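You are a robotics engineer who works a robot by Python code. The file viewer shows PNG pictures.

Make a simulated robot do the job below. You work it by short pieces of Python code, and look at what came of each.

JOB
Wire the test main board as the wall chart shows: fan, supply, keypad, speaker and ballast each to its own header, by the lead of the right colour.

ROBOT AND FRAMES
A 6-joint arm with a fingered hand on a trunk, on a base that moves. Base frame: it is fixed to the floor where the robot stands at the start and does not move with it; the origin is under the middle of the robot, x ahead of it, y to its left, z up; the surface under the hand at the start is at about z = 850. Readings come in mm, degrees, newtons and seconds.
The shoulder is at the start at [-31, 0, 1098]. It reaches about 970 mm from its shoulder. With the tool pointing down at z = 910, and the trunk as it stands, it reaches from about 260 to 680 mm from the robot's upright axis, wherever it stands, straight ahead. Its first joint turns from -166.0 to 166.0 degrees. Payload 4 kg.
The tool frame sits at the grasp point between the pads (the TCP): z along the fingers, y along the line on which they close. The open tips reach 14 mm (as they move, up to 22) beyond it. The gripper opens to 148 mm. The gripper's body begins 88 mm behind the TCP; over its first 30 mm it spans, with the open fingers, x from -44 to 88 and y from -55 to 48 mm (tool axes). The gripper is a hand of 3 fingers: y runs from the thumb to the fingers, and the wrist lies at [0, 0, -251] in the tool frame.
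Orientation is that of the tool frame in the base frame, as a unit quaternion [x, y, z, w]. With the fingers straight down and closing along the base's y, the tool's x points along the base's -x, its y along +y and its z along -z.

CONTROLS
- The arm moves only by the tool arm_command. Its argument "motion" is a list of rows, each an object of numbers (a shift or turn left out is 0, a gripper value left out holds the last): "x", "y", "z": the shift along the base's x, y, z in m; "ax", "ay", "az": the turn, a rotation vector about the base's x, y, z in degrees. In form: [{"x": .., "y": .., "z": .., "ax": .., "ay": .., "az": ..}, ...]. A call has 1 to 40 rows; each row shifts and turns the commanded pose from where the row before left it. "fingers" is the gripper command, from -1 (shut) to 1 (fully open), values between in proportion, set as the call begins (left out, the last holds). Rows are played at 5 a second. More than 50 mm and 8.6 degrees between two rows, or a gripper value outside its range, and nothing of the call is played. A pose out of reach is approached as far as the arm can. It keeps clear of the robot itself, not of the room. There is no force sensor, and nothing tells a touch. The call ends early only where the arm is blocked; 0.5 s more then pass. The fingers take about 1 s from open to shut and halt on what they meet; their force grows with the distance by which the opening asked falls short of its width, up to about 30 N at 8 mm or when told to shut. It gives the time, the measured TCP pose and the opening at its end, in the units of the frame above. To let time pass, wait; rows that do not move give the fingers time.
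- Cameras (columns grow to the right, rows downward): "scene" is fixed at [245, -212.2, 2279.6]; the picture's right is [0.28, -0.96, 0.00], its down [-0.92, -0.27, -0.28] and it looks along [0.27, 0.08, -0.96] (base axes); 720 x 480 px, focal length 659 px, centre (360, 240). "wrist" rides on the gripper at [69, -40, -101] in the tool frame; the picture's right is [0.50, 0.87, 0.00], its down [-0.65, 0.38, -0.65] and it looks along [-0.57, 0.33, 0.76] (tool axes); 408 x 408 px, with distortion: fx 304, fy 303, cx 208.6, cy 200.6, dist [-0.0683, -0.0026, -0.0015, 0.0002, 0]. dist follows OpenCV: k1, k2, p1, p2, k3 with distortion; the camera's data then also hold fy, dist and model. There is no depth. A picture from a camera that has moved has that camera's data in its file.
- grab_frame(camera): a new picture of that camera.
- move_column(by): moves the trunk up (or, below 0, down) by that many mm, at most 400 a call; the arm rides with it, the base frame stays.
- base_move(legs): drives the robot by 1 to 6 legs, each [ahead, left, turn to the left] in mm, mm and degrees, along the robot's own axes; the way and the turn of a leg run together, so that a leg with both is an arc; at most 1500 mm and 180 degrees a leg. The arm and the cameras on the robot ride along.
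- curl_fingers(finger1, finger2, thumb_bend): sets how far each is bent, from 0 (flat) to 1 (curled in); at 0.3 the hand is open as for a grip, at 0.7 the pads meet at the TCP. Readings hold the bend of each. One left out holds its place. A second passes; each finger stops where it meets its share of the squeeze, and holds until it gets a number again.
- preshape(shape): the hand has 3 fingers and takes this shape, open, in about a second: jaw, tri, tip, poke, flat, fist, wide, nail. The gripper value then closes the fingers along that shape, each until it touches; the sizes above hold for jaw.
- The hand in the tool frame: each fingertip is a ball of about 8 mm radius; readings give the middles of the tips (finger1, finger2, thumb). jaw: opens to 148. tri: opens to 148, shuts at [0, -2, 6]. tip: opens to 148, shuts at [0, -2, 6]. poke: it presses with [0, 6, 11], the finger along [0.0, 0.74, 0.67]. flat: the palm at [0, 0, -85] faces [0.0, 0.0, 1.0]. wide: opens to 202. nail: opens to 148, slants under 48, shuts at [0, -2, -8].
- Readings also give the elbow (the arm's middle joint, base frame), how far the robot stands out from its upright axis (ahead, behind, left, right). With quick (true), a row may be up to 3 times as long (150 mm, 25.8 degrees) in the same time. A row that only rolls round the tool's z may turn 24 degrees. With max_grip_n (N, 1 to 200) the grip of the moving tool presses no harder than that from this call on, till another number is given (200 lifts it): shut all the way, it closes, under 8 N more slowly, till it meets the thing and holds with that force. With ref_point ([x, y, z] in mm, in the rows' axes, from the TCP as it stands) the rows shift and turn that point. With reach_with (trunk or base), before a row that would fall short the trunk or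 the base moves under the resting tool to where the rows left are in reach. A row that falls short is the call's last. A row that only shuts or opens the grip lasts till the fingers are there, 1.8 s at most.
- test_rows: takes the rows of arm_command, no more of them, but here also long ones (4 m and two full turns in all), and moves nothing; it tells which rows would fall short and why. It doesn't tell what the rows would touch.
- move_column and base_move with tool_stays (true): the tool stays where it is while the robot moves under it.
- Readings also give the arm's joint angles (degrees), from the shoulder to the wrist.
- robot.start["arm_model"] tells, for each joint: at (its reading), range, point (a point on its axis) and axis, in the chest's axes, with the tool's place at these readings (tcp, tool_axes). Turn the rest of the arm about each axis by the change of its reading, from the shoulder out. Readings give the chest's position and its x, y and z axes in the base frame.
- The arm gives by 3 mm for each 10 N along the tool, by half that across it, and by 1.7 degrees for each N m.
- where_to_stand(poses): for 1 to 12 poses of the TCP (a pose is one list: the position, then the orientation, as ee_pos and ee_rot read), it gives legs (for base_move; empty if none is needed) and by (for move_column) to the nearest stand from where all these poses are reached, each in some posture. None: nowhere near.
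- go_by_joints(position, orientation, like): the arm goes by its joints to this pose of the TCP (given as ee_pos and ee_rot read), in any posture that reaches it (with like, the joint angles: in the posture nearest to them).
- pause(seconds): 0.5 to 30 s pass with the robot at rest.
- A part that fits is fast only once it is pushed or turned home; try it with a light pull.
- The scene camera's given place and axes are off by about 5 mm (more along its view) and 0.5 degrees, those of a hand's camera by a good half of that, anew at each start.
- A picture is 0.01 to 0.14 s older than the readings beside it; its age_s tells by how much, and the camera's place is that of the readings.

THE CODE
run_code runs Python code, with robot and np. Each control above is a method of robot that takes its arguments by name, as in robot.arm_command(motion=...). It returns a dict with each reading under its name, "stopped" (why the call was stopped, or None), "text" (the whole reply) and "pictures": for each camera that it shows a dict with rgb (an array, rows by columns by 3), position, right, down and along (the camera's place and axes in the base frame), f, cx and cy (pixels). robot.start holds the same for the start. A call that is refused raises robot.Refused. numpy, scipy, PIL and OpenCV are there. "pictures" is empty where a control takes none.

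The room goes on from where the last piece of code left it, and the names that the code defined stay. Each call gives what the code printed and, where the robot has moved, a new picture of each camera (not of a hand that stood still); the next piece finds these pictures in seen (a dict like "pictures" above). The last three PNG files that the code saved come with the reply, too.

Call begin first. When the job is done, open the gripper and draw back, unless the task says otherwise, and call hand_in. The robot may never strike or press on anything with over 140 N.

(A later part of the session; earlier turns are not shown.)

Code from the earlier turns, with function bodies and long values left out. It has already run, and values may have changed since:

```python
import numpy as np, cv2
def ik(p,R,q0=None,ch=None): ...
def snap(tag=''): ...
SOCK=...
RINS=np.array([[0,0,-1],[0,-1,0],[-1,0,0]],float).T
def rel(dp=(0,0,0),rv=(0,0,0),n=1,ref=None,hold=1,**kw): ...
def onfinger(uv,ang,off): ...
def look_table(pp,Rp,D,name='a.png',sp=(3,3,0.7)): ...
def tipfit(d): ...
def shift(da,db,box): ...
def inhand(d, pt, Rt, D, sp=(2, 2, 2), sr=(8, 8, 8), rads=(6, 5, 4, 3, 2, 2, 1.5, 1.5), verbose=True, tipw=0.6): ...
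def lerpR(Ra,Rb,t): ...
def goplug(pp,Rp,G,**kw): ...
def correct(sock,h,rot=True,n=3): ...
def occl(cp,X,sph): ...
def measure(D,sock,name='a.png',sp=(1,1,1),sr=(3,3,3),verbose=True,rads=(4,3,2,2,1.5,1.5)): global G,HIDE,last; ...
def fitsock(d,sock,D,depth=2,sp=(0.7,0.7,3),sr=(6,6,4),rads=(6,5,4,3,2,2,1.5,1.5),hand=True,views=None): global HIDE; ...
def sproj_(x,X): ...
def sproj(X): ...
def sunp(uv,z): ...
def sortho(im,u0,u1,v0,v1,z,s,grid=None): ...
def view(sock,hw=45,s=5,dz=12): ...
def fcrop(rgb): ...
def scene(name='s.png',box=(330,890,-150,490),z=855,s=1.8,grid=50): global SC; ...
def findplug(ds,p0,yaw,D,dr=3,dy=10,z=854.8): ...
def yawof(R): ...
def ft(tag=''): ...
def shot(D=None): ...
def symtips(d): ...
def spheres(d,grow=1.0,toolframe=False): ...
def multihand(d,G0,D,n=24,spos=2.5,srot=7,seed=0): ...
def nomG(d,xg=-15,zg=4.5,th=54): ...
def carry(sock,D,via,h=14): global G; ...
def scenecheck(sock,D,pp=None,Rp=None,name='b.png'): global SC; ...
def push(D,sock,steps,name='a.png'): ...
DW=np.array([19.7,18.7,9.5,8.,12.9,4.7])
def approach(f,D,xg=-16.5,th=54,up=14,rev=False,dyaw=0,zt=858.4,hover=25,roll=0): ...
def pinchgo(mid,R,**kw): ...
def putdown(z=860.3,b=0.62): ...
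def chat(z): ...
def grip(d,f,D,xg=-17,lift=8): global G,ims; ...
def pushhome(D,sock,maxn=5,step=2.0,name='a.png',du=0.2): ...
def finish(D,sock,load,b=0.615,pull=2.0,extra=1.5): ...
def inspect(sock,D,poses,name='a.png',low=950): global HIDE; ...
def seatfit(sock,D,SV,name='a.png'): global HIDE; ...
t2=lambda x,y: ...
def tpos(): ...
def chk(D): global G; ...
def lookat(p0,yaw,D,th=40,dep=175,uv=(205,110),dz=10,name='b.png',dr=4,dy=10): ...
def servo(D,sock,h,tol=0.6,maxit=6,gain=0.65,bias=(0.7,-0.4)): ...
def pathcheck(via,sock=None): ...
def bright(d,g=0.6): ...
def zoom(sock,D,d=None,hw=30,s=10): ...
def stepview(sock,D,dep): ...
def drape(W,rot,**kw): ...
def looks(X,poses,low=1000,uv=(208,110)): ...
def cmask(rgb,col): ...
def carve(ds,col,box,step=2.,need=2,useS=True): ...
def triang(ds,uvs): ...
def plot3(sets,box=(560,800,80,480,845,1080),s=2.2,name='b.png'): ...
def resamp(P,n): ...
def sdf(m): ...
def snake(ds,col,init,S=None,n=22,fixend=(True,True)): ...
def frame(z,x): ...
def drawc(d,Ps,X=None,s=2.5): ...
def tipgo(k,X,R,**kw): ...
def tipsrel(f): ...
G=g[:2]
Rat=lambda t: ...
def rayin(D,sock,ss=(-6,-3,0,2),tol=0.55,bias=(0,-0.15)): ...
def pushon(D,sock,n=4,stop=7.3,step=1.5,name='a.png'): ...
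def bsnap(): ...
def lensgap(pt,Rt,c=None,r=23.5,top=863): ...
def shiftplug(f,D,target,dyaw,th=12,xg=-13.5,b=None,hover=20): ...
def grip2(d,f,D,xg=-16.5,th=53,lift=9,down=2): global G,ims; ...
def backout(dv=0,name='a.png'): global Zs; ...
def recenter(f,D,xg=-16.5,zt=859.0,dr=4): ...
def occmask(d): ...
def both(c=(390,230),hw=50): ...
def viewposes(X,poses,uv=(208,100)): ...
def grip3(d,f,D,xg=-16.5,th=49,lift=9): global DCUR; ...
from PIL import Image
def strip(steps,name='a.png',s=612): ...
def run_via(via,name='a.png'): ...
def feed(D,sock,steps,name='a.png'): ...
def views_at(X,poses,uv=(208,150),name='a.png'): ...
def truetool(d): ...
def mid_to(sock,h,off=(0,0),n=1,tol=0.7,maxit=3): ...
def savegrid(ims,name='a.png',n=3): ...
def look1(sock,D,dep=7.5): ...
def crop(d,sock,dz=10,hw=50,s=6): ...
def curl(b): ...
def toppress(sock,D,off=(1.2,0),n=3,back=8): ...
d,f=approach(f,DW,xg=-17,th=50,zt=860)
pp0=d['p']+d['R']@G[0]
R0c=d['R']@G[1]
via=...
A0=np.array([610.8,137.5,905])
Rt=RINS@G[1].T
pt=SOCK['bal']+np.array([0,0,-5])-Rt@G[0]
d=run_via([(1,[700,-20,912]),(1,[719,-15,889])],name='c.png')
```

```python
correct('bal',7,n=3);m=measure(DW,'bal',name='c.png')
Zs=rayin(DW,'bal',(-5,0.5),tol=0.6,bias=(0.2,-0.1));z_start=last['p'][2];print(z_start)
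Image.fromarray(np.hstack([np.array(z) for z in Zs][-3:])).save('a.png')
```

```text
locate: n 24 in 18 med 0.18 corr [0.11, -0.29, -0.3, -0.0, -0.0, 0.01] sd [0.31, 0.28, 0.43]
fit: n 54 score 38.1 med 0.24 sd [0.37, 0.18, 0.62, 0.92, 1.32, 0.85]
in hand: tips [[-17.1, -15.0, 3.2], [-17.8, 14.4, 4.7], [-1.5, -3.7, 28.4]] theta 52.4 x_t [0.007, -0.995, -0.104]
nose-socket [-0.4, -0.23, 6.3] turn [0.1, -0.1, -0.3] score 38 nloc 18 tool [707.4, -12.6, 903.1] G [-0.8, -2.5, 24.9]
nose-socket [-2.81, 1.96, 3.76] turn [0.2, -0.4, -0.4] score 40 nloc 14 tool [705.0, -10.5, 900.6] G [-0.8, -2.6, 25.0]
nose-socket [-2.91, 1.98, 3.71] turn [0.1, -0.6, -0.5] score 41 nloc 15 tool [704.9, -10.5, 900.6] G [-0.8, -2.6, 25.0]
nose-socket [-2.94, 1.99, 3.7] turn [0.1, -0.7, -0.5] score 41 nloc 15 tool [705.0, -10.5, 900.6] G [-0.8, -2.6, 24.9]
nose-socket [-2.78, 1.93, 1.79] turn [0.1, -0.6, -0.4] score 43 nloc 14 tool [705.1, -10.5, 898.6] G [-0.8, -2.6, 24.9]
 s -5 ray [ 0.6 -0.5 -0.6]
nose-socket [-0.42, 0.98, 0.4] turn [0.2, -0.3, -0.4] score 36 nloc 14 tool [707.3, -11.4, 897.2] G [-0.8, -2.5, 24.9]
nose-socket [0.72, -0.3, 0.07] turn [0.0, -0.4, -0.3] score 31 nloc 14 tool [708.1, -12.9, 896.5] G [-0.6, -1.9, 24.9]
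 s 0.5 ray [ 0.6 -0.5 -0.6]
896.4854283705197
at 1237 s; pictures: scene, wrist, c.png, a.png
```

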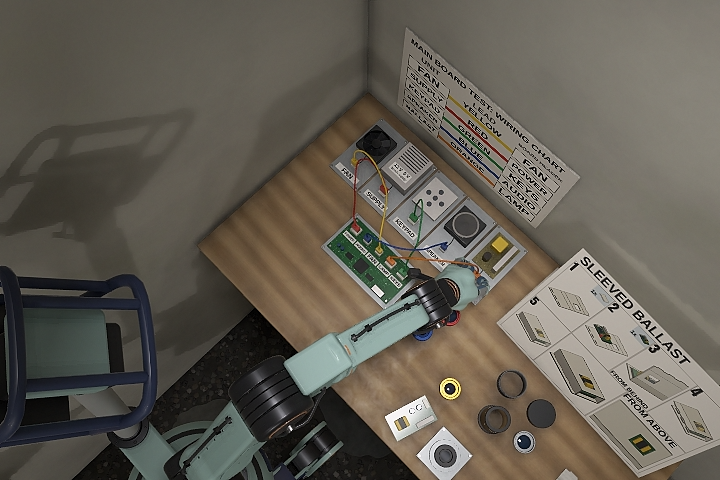

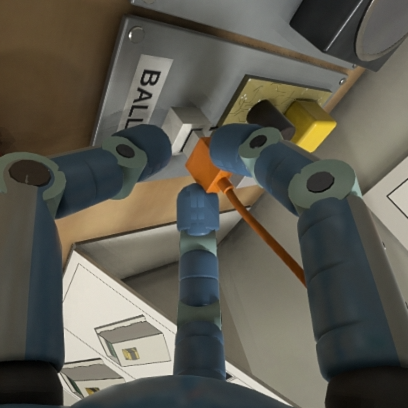

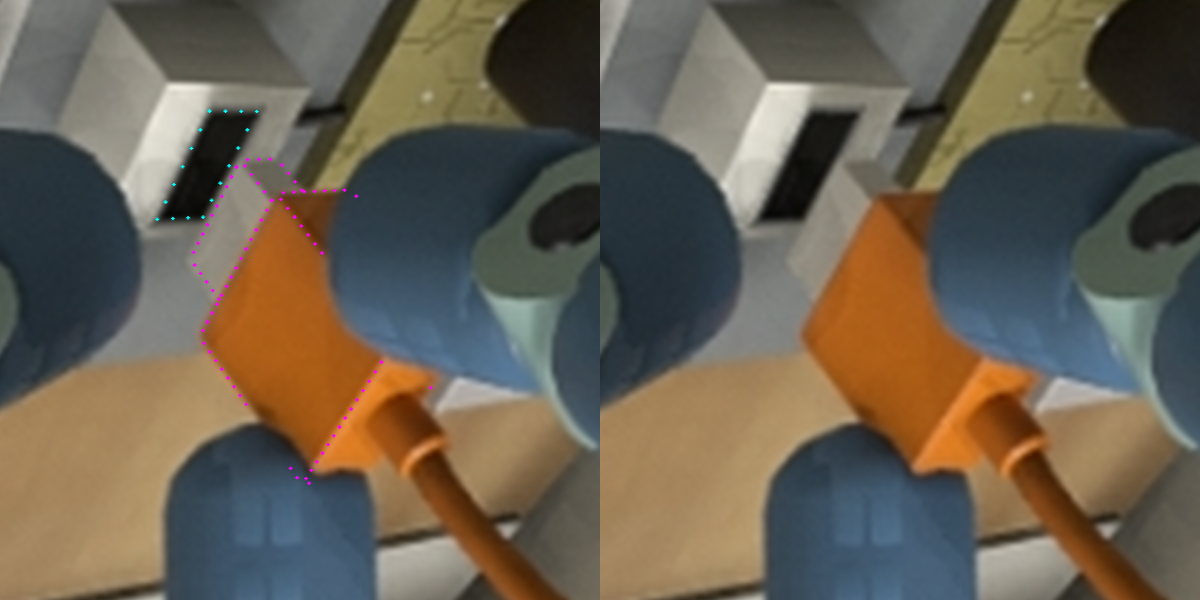

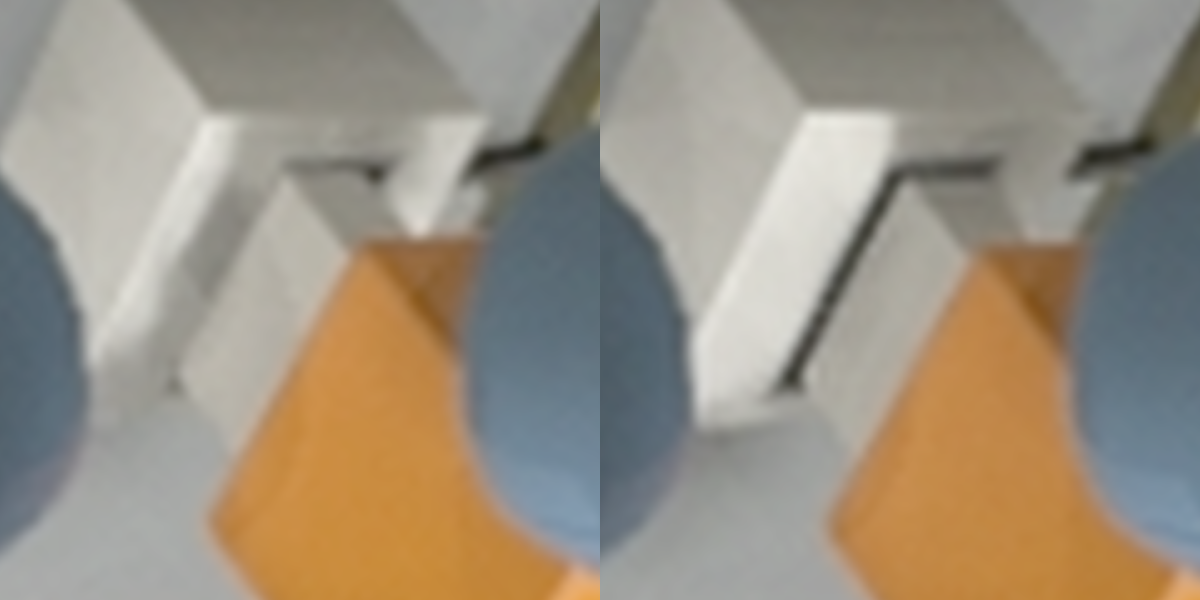

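```python
feed(DW,'bal',[[0.5,-0.4,-1],[0.3,0,-1.5],[0.3,0,-1.5]])
```

```text
nose-socket [1.58, -0.53, -0.56] turn [0.0, 2.5, -0.4] score 37 nloc 14 tool [708.1, -12.9, 895.7] G [-0.8, -1.5, 25.0]
nose-socket [2.26, -1.3, -2.21] turn [-0.3, 2.0, -0.1] score 36 nloc 13 tool [708.9, -13.8, 894.0] G [-0.7, -1.6, 24.9]
nose-socket [1.51, -0.6, -1.67] turn [0.9, 1.6, -0.3] score 33 nloc 12 tool [708.5, -12.8, 894.1] G [-0.9, -1.5, 24.4]
at 1239 s; pictures: scene, wrist, t.png, a.png
```

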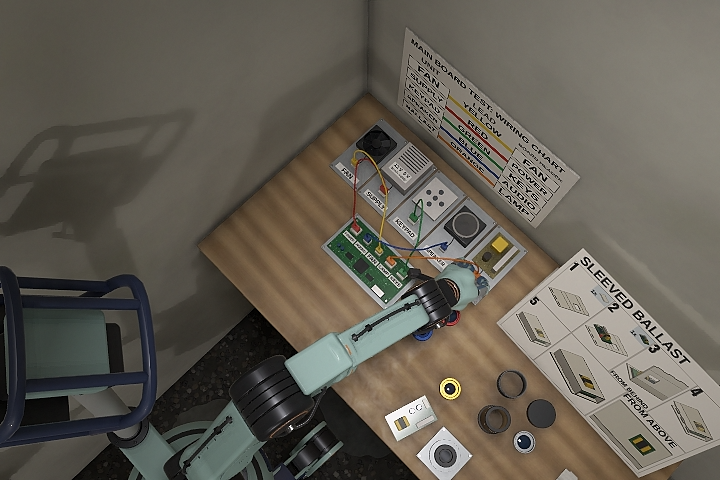

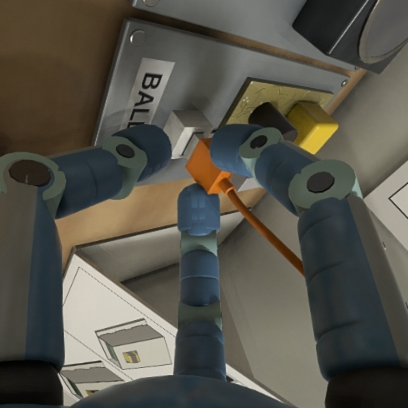

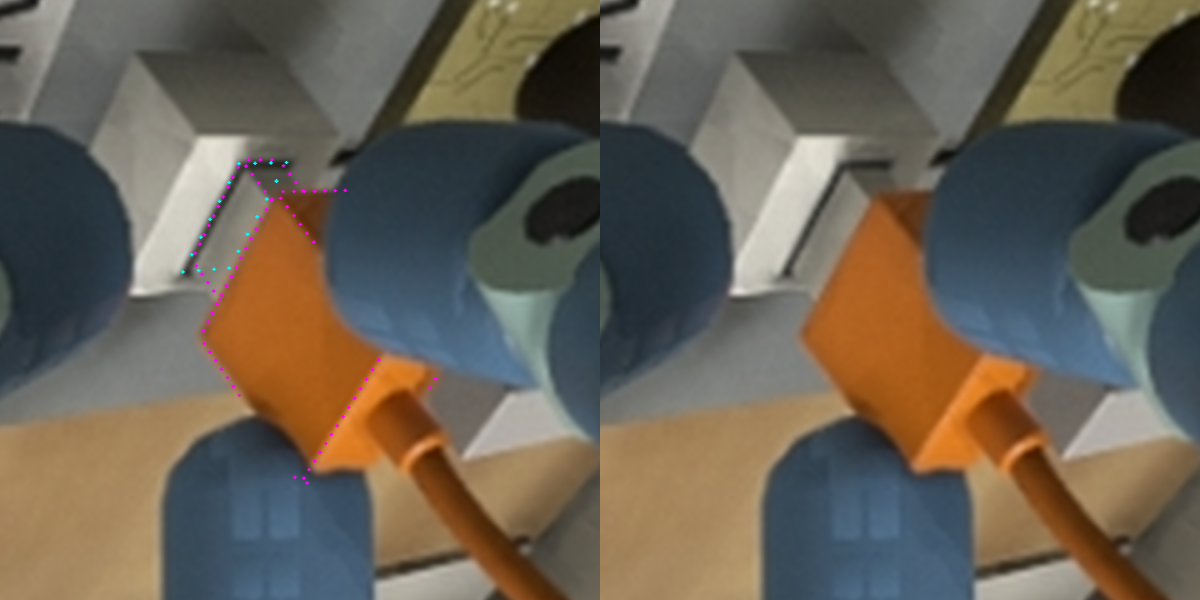

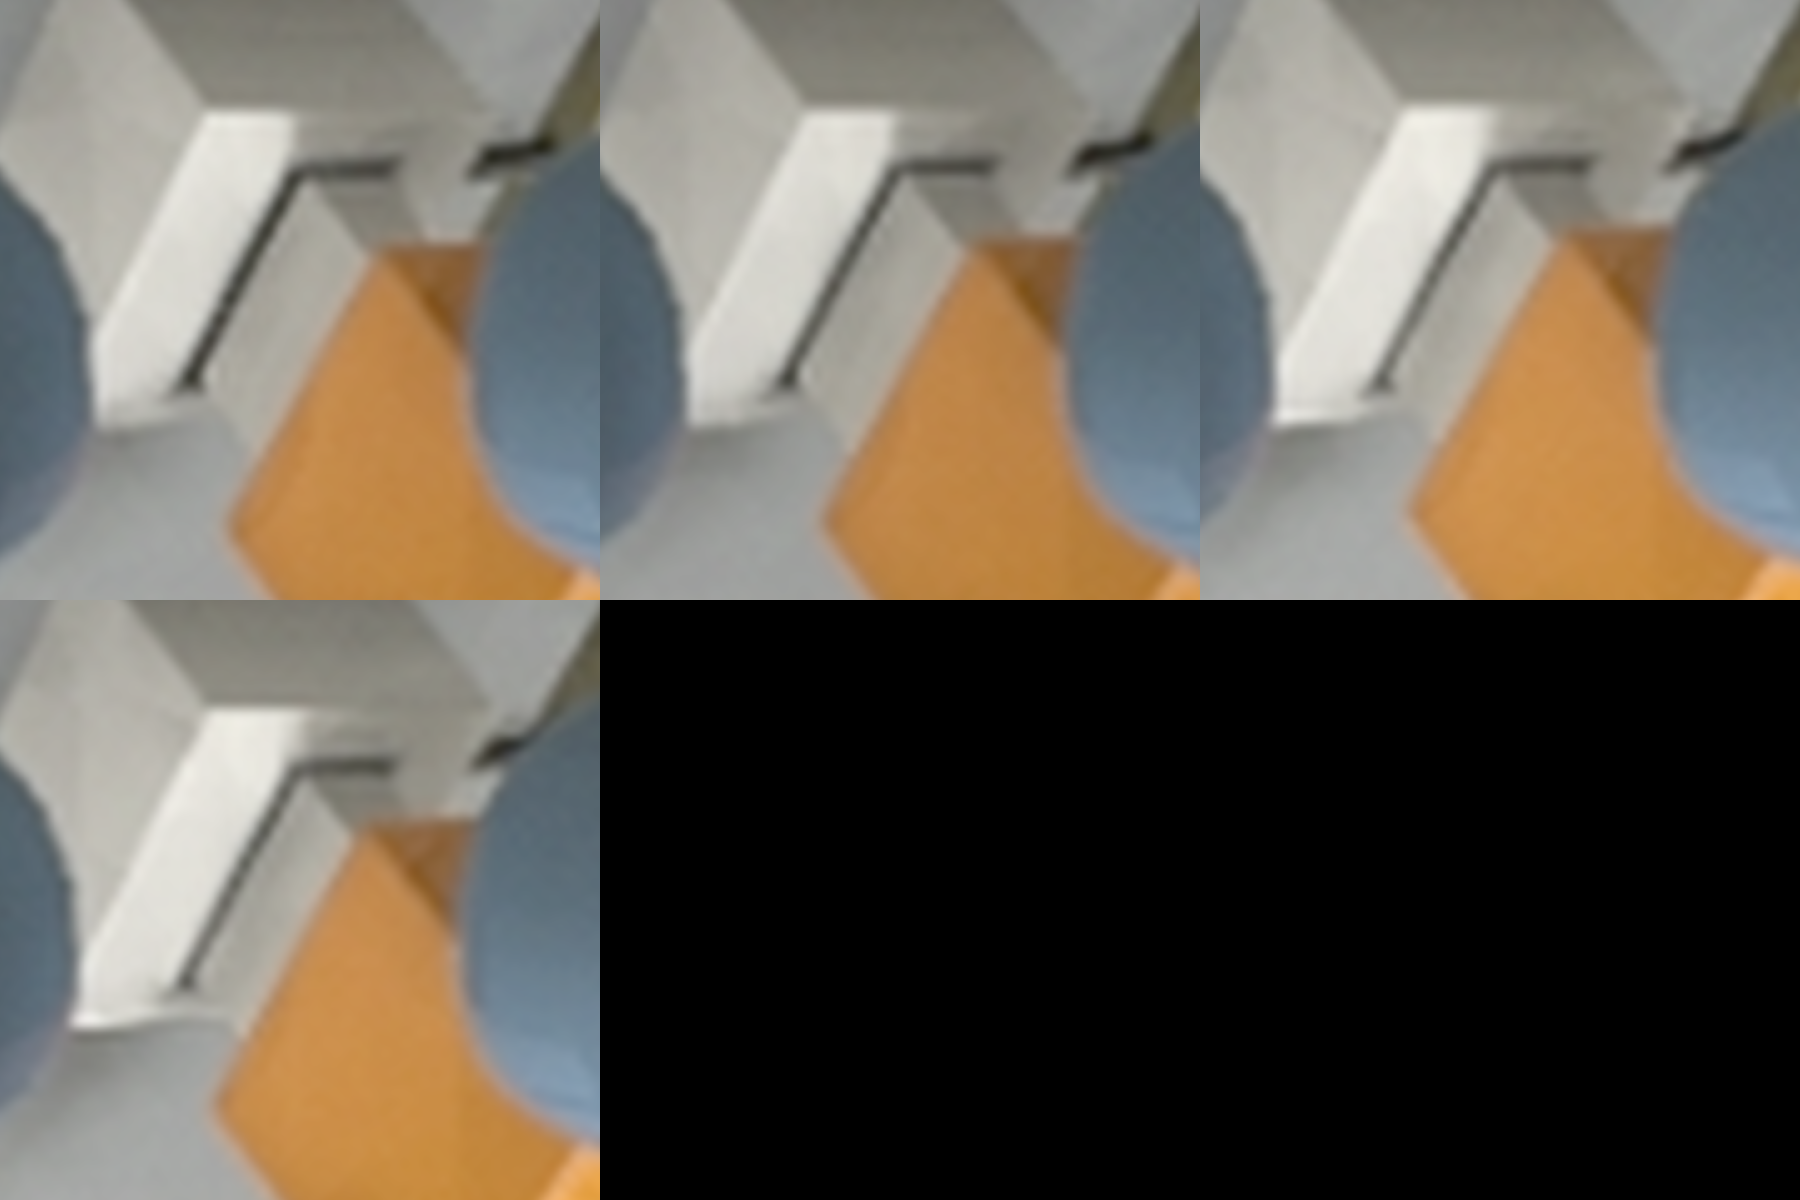

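```python
tot=4+pushon(DW,'bal',5,stop=8.5);print(tot,z_start-last['p'][2])
```

```text
nose-socket [2.04, -0.96, -2.8] turn [0.9, 0.4, -0.6] score 33 nloc 13 tool [709.2, -13.2, 892.6] G [-0.9, -1.2, 24.1]
    tips [[13.7, 4.3, 8.4], [-15.2, 7.4, 9.2]] sep 29.1 [0.66, 0.64, 0.61] z 891.9
nose-socket [1.88, -0.97, -3.06] turn [0.3, 0.1, -0.1] score 33 nloc 13 tool [709.1, -13.5, 892.3] G [-0.7, -1.2, 24.0]
    tips [[13.7, 5.3, 8.8], [-14.9, 6.6, 8.5]] sep 28.6 [0.65, 0.64, 0.61] z 891.7
nose-socket [2.07, -1.0, -3.99] turn [0.1, -0.2, -0.5] score 34 nloc 12 tool [709.3, -13.5, 890.9] G [-0.8, -1.0, 23.7]
    tips [[13.7, 5.3, 8.8], [-15.2, 7.0, 8.8]] sep 28.9 [0.65, 0.64, 0.61] z 890.4
nose-socket [2.2, -1.02, -4.17] turn [0.2, -1.3, -0.7] score 34 nloc 12 tool [709.9, -13.5, 890.6] G [-0.8, -1.1, 23.4]
    tips [[13.7, 5.3, 8.8], [-15.2, 7.0, 8.8]] sep 28.9 [0.65, 0.64, 0.61] z 891.6
nose-socket [2.17, -1.36, -4.99] turn [-0.3, -1.7, -0.7] score 32 nloc 13 tool [709.5, -14.1, 889.2] G [-0.6, -0.5, 23.2]
    tips [[13.7, 5.3, 8.8], [-15.2, 7.0, 8.8]] sep 28.9 [0.65, 0.64, 0.61] z 889.1
11.5 7.283735775372861
at 1243 s; pictures: scene, wrist, a.png
```

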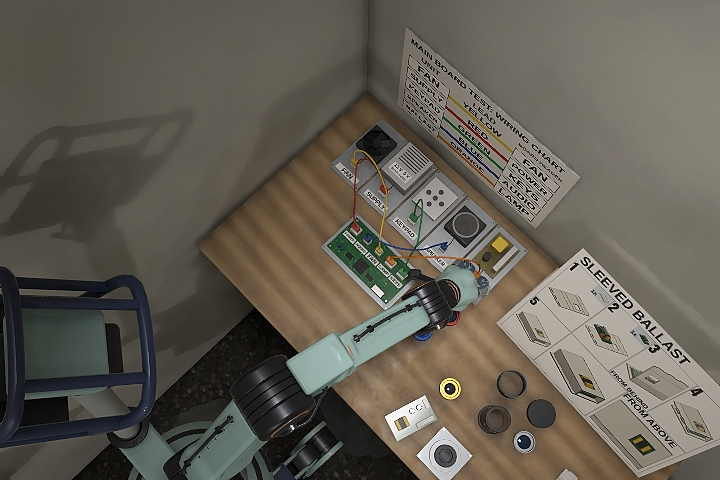

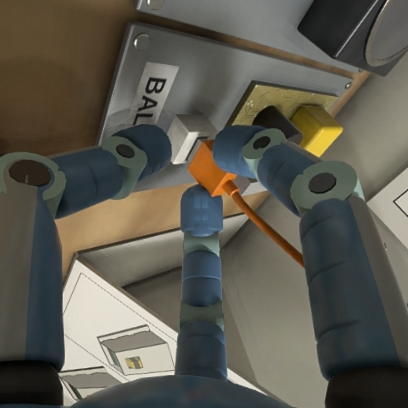

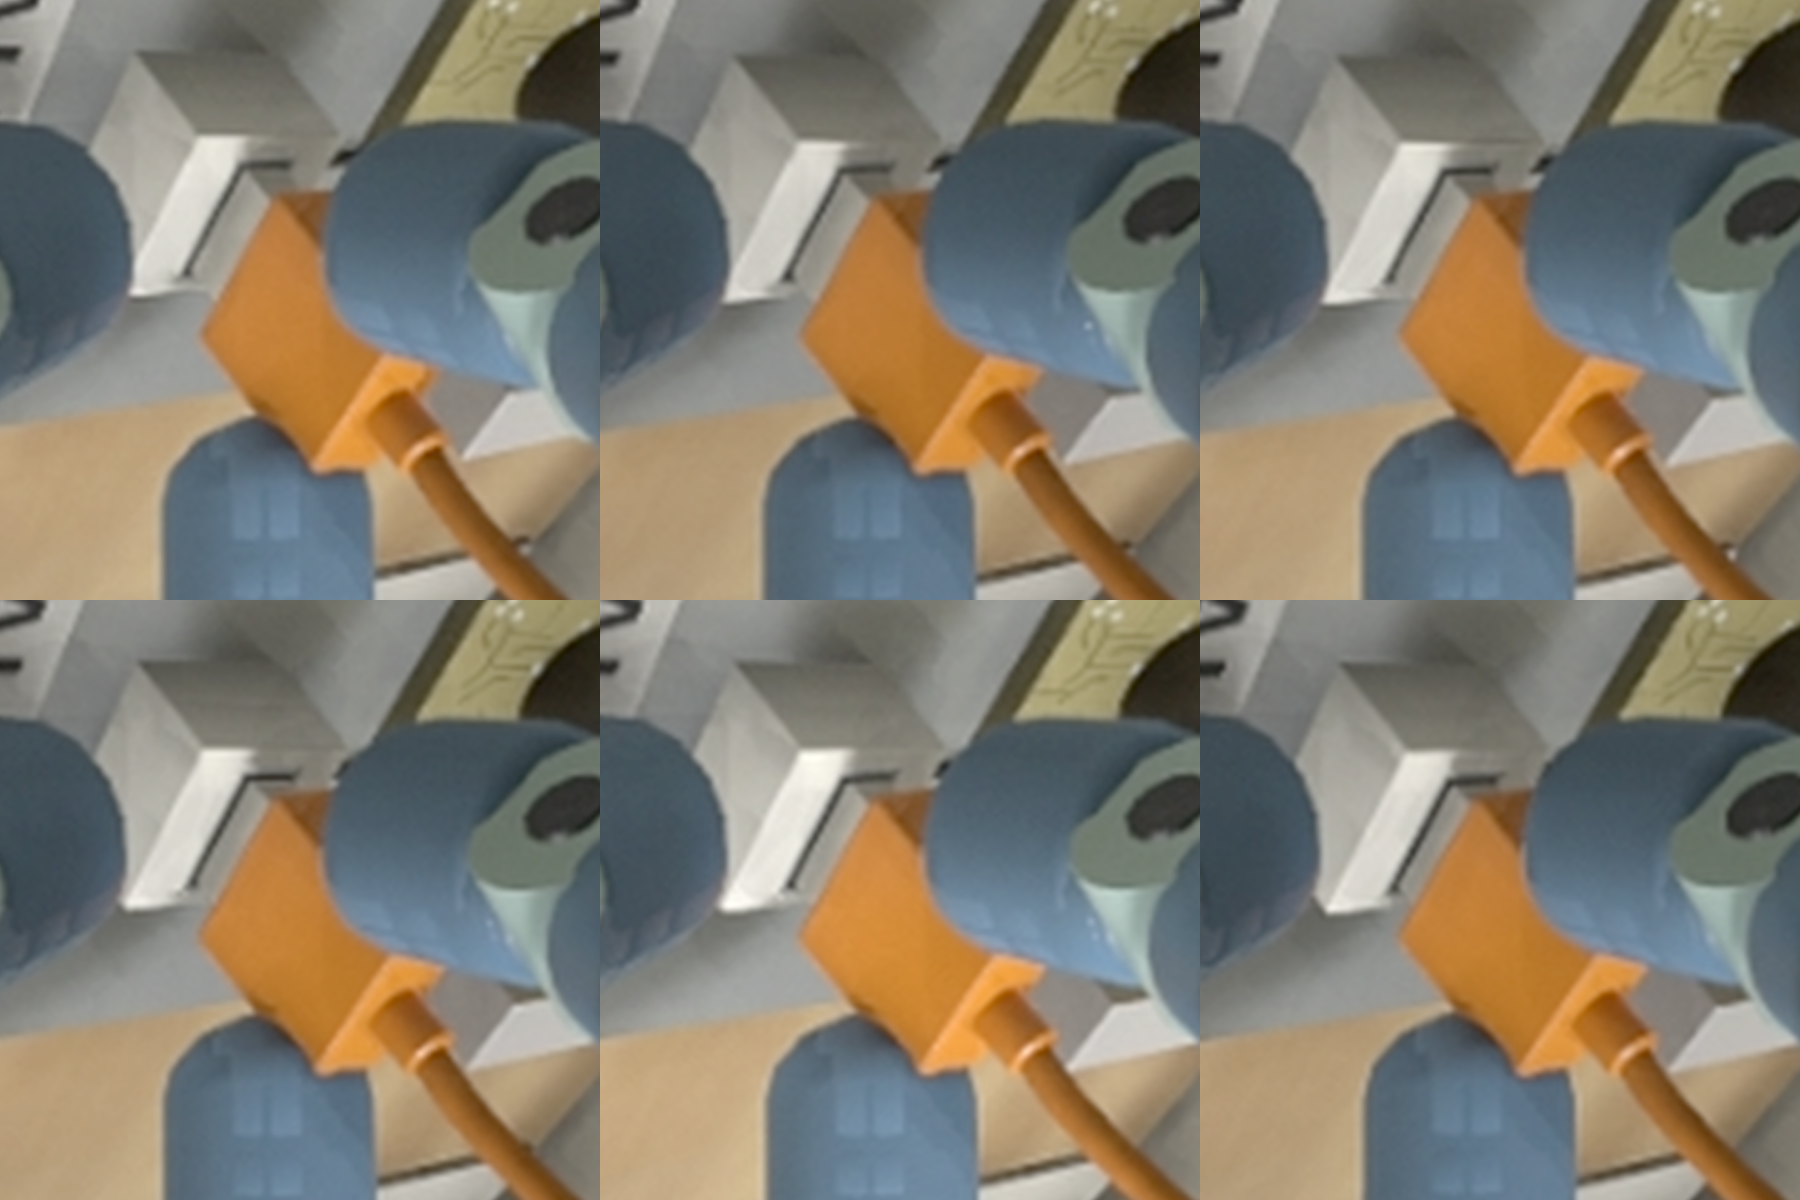

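```python
tot+=pushon(DW,'bal',3,stop=11.5);print(tot,z_start-last['p'][2])
```

```text
nose-socket [1.35, -0.81, -7.68] turn [0.0, -1.5, -1.0] score 14 nloc 9 tool [709.1, -13.6, 886.7] G [-0.6, -0.9, 23.1]
    tips [[13.7, 5.3, 8.8], [-15.2, 7.0, 8.8]] sep 28.9 [0.65, 0.64, 0.61] z 886.3
nose-socket [1.03, -0.7, -7.94] turn [-0.1, -2.0, -1.1] score 12 nloc 9 tool [708.9, -13.5, 886.3] G [-0.6, -0.9, 22.9]
    tips [[13.7, 5.3, 8.8], [-15.2, 7.0, 8.8]] sep 28.9 [0.65, 0.64, 0.61] z 885.9
nose-socket [0.77, -0.71, -8.25] turn [-0.2, -2.5, -1.1] score 13 nloc 11 tool [708.8, -13.6, 885.8] G [-0.5, -0.9, 22.7]
    tips [[13.7, 5.3, 8.8], [-15.2, 7.0, 8.8]] sep 28.9 [0.65, 0.64, 0.61] z 885.2
16.0 10.694355178363821
at 1246 s; pictures: scene, wrist, a.png
```

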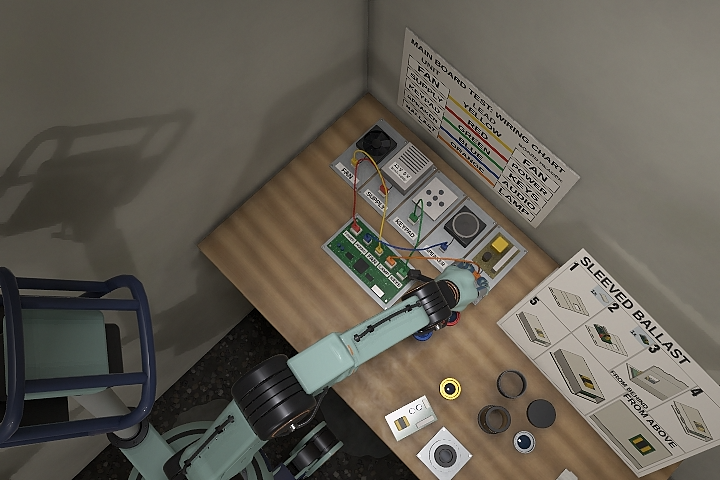

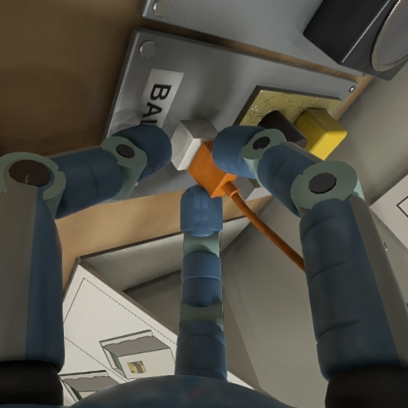

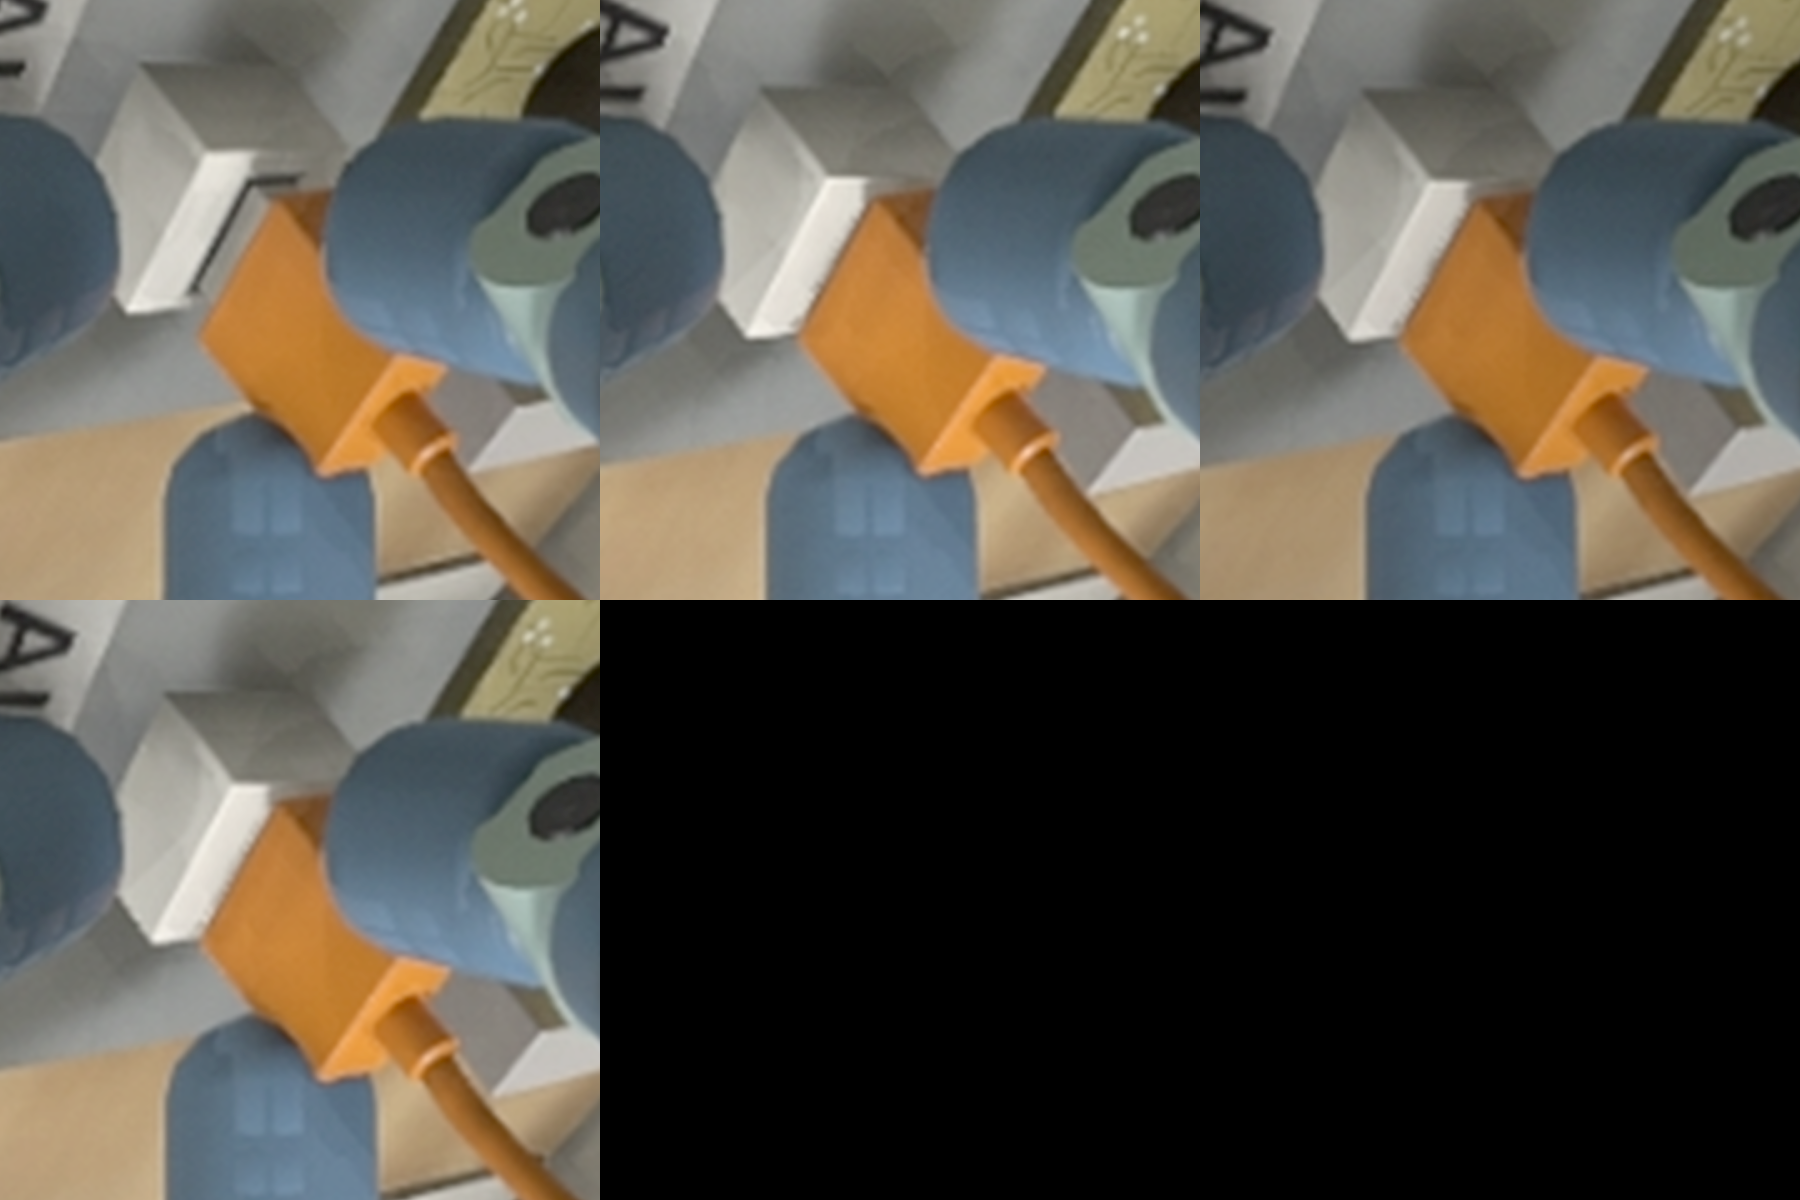

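```python
finish(DW,'bal',5.3,b=0.61,pull=1.5,extra=1.0)
```

```text
nose-socket [1.06, -0.81, -8.85] turn [-1.1, -2.1, -1.3] score 15 nloc 10 tool [708.9, -13.6, 884.4] G [-0.7, -0.3, 22.1]
nose-socket [1.12, -1.53, -7.28] turn [2.5, -4.2, -2.4] score 8 nloc 9 tool [710.0, -13.6, 886.5] G [-1.0, -1.0, 22.2]
open tips [[21.9, 11.9, 6.8], [-20.1, 12.3, 5.6]] sep 42.0 [0.61, 0.61, 0.61] z 884.6
tool [711.6, -13.2, 884.9] tips [[21.9, 11.9, 6.8], [-20.1, 12.3, 5.6]] [0.61, 0.61, 0.61]
fit: n 61 score 42.2 med 0.29 sd [0.3, 0.29, 0.3, 0.75, 1.01, 0.85]
bal nose-socket [0.0, -0.17, -7.48] lean [-0.8, 1.6, 0.8] tips [[-19.0, -21.7, -6.0], [-19.7, 20.0, -0.8], [3.5, -3.3, 24.8]]
at 1250 s; pictures: scene, wrist, a.png
```

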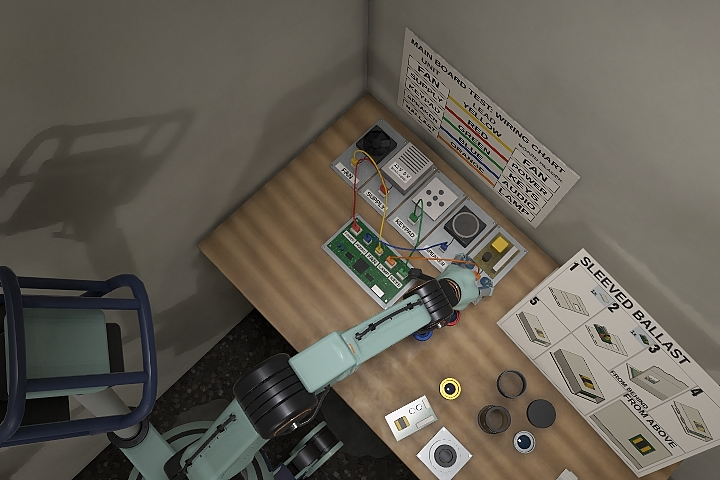

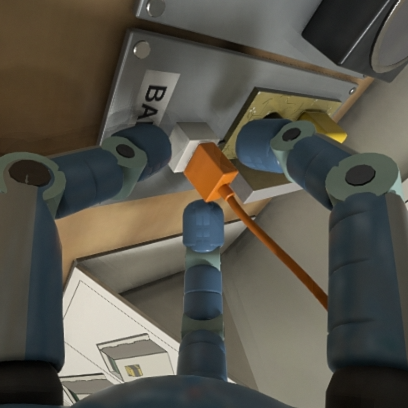

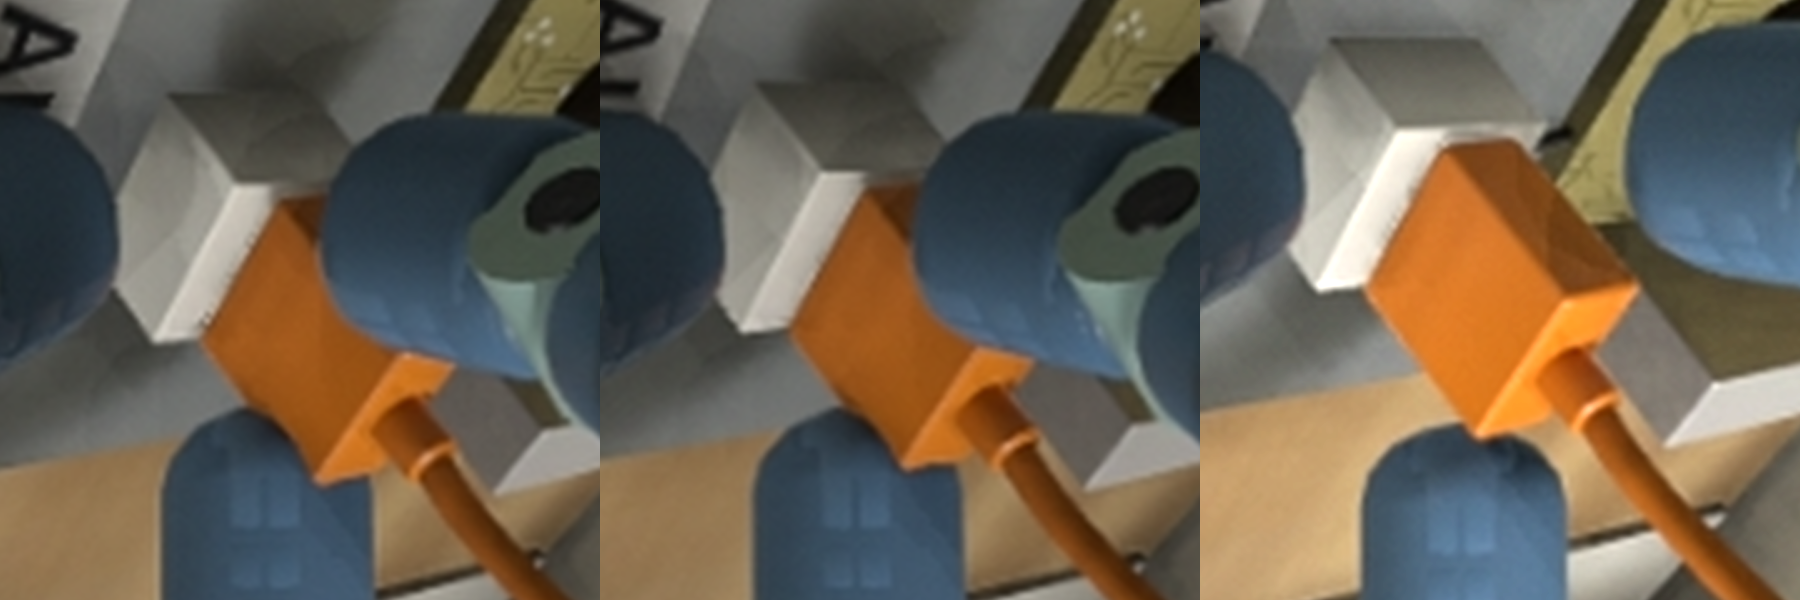

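```python
rel([-1,0,8],n=2); curl(0.635)
d=toppress('bal',DW,off=(1.2,0.3),n=4)
```

```text
err [ 4.  -0.4  7.3] nloc 13
 err [ 0.5 -0.8 -0.2] nloc 20
 err [0.2 0.7 0.2] nloc 20
  tips-sock [[2.5, 8.7, 29.8], [-0.5, -9.7, 30.1]] tool z 900.2
fit: n 33 score 26.6 med 0.17 sd [0.37, 0.34, 0.82, 1.71, 1.99, 1.08]
bal nose-socket [-0.04, -0.16, -8.83] lean [2.2, 5.2, 1.5] tips [[-30.4, -10.4, 0.7], [-31.0, 8.0, 4.2], [-11.6, -3.3, 24.5]]
 tips [[9.4, 5.4, 7.6], [-9.3, 4.6, 6.8]] sep 18.7 [0.69, 0.68, 0.61] z 900.5
  tips-sock [[1.5, 7.7, 30.0], [-1.0, -9.3, 29.6]] tool z 899.7
fit: n 33 score 27.9 med 0.13 sd [0.37, 0.34, 0.86, 1.72, 1.98, 1.02]
bal nose-socket [-0.03, -0.13, -8.47] lean [1.9, 4.5, 1.2] tips [[-30.2, -9.1, 1.4], [-30.2, 7.8, 4.2], [-10.9, -3.4, 24.7]]
 tips [[7.8, 5.5, 6.9], [-9.3, 4.6, 6.8]] sep 17.1 [0.69, 0.69, 0.61] z 899.1
  tips-sock [[0.1, 8.1, 30.1], [-1.3, -8.8, 29.6]] tool z 899.9
fit: n 31 score 25.0 med 0.18 sd [0.37, 0.34, 0.86, 1.73, 1.94, 1.12]
bal nose-socket [-0.04, -0.14, -8.96] lean [2.1, 2.5, 1.1] tips [[-30.7, -9.6, 1.4], [-30.7, 7.2, 3.0], [-12.4, -3.6, 23.6]]
 tips [[7.9, 4.0, 5.9], [-9.0, 3.9, 6.6]] sep 16.9 [0.69, 0.69, 0.61] z 899.4
  tips-sock [[-1.2, 8.3, 29.2], [-1.6, -9.5, 28.4]] tool z 899.8
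fit: n 30 score 25.3 med 0.15 sd [0.38, 0.33, 0.9, 1.71, 1.93, 1.14]
bal nose-socket [-0.03, -0.13, -9.23] lean [2.5, 2.4, 1.4] tips [[-30.0, -10.1, 2.5], [-29.9, 7.7, 3.4], [-12.6, -3.5, 23.5]]
 tips [[8.3, 2.4, 5.7], [-9.5, 2.9, 7.2]] sep 17.9 [0.7, 0.69, 0.61] z 899.6
  tips-sock [[2.0, 8.1, 27.9], [-0.0, -9.6, 28.1]] tool z 897.6
fit: n 35 score 29.0 med 0.16 sd [0.38, 0.34, 0.91, 1.85, 2.09, 0.98]
bal nose-socket [-0.0, -0.11, -8.83] lean [2.5, 3.6, 1.1] tips [[-28.4, -9.8, 0.1], [-29.2, 7.8, 2.5], [-9.3, -3.4, 25.4]]
 tips [[8.5, 6.8, 8.0], [-9.3, 6.7, 7.7]] sep 17.8 [0.68, 0.68, 0.61] z 897.3
  tips-sock [[6.7, 19.1, 31.5], [3.7, -17.5, 31.7]] tool z 896.7
fit: n 54 score 35.4 med 0.28 sd [0.3, 0.29, 0.38, 0.8, 1.02, 1.06]
bal nose-socket [0.1, -0.07, -8.49] lean [0.5, -0.4, -0.2] tips [[-31.8, -19.6, -6.8], [-32.3, 17.1, -3.9], [-10.1, -2.9, 22.4]]
  tips-sock [[-2.2, 18.8, 31.5], [-5.0, -18.3, 32.5]] tool z 897.5
fit: n 52 score 36.3 med 0.26 sd [0.31, 0.29, 0.4, 0.87, 1.09, 0.93]
bal nose-socket [0.14, 0.04, -8.32] lean [0.1, -0.9, 0.5] tips [[-31.8, -18.9, 1.5], [-32.9, 18.2, 4.7], [-11.0, -2.2, 30.9]]
 tips [[19.5, 10.1, 5.7], [-17.7, 11.4, 5.5]] sep 37.2 [0.63, 0.63, 0.61] z 897.1
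at 1261 s; pictures: scene, wrist, a.png
```

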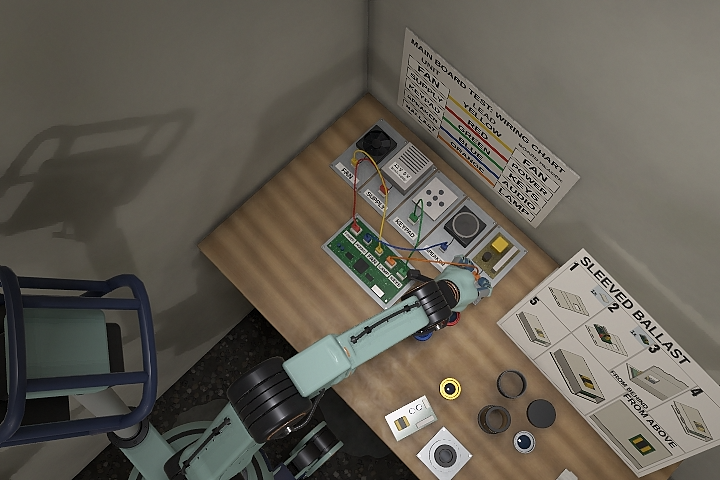

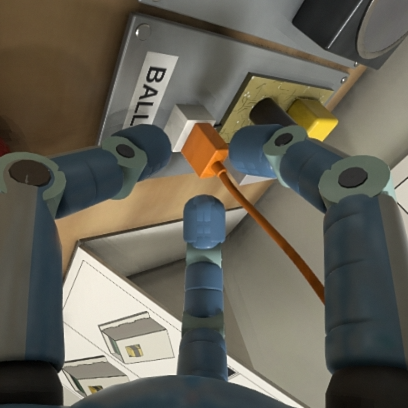

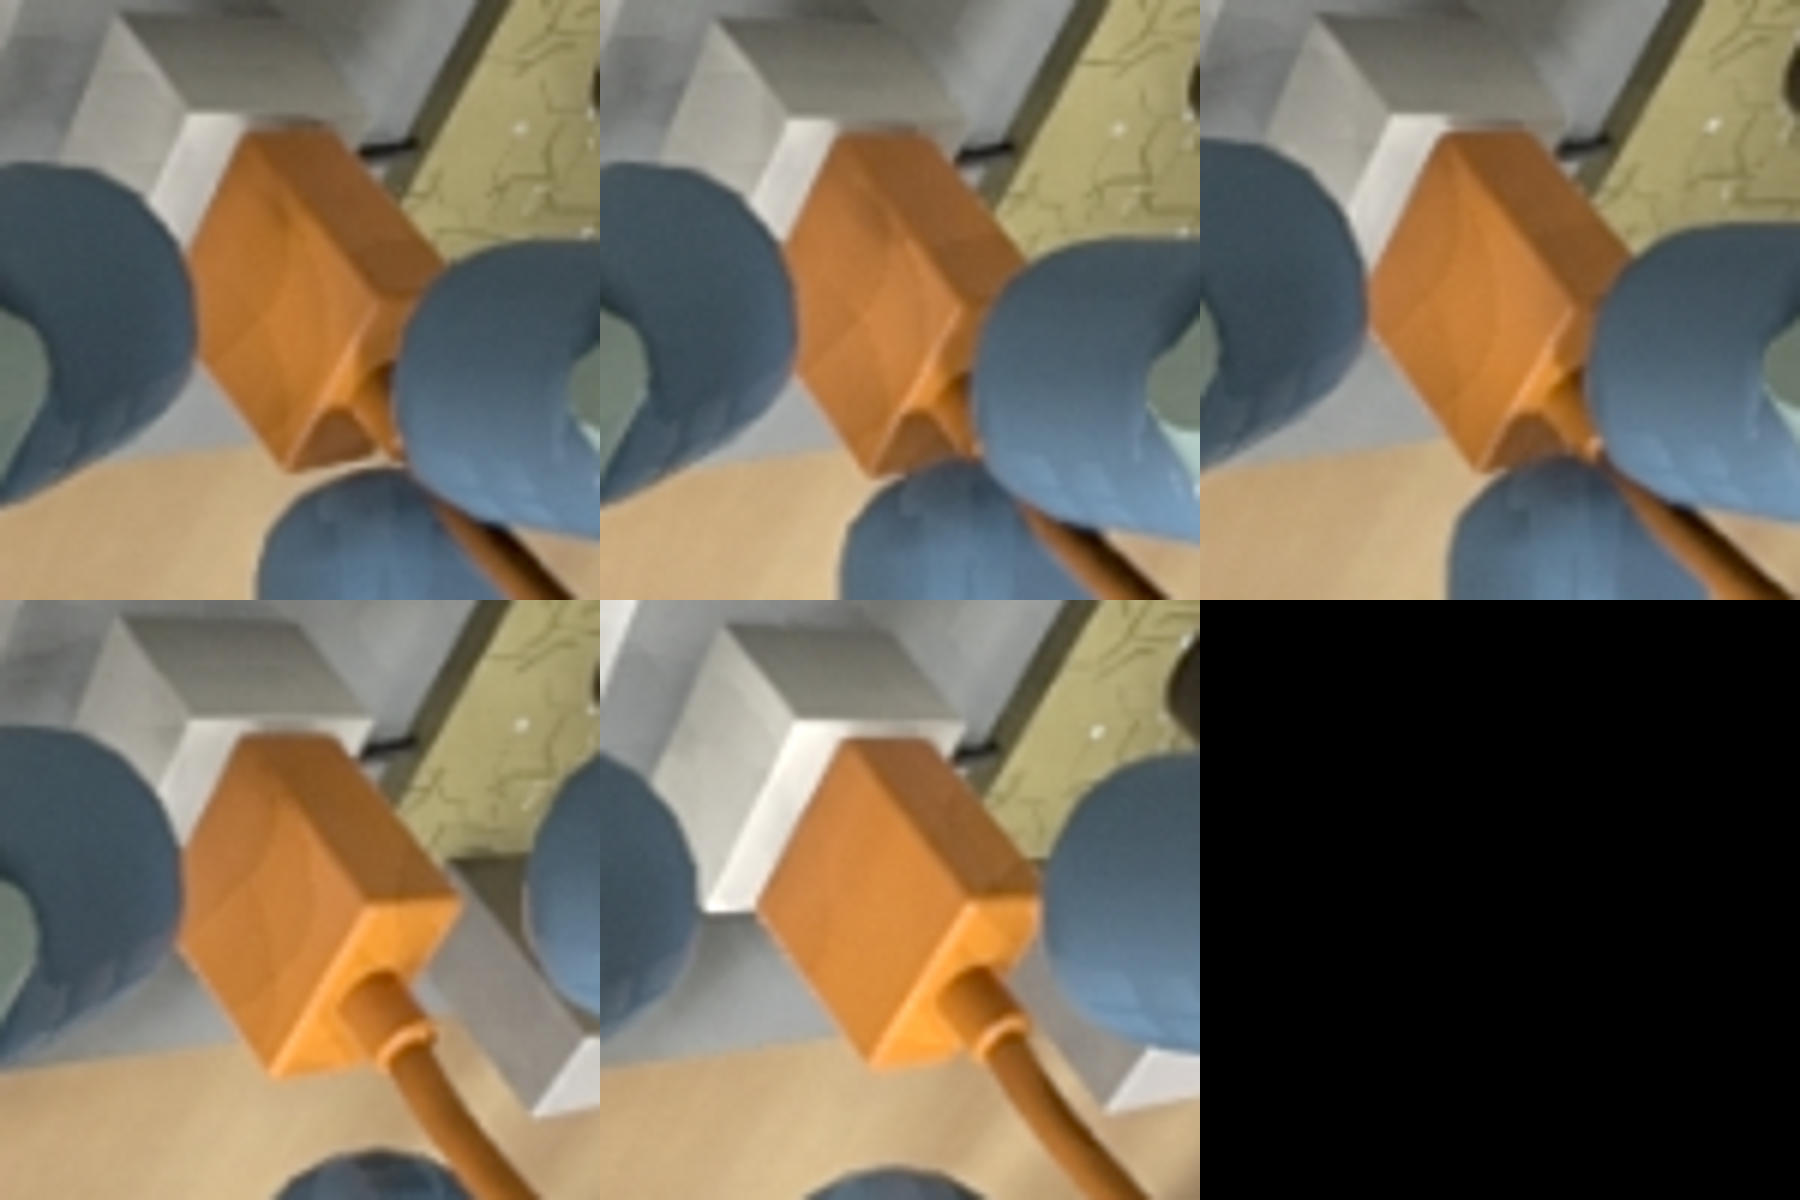

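```python
d=strip([[-15,-2,5],[-20,-12,5],[-25,-16,3]])
o=scene('b.png',box=(480,890,-160,420),s=2.0)
```

```text
[689.6 -13.6 902.4]
[668.6 -27.3 907.8]
[644.1 -42.2 909.7]
at 1263 s; pictures: scene, wrist, a.png, b.png
```

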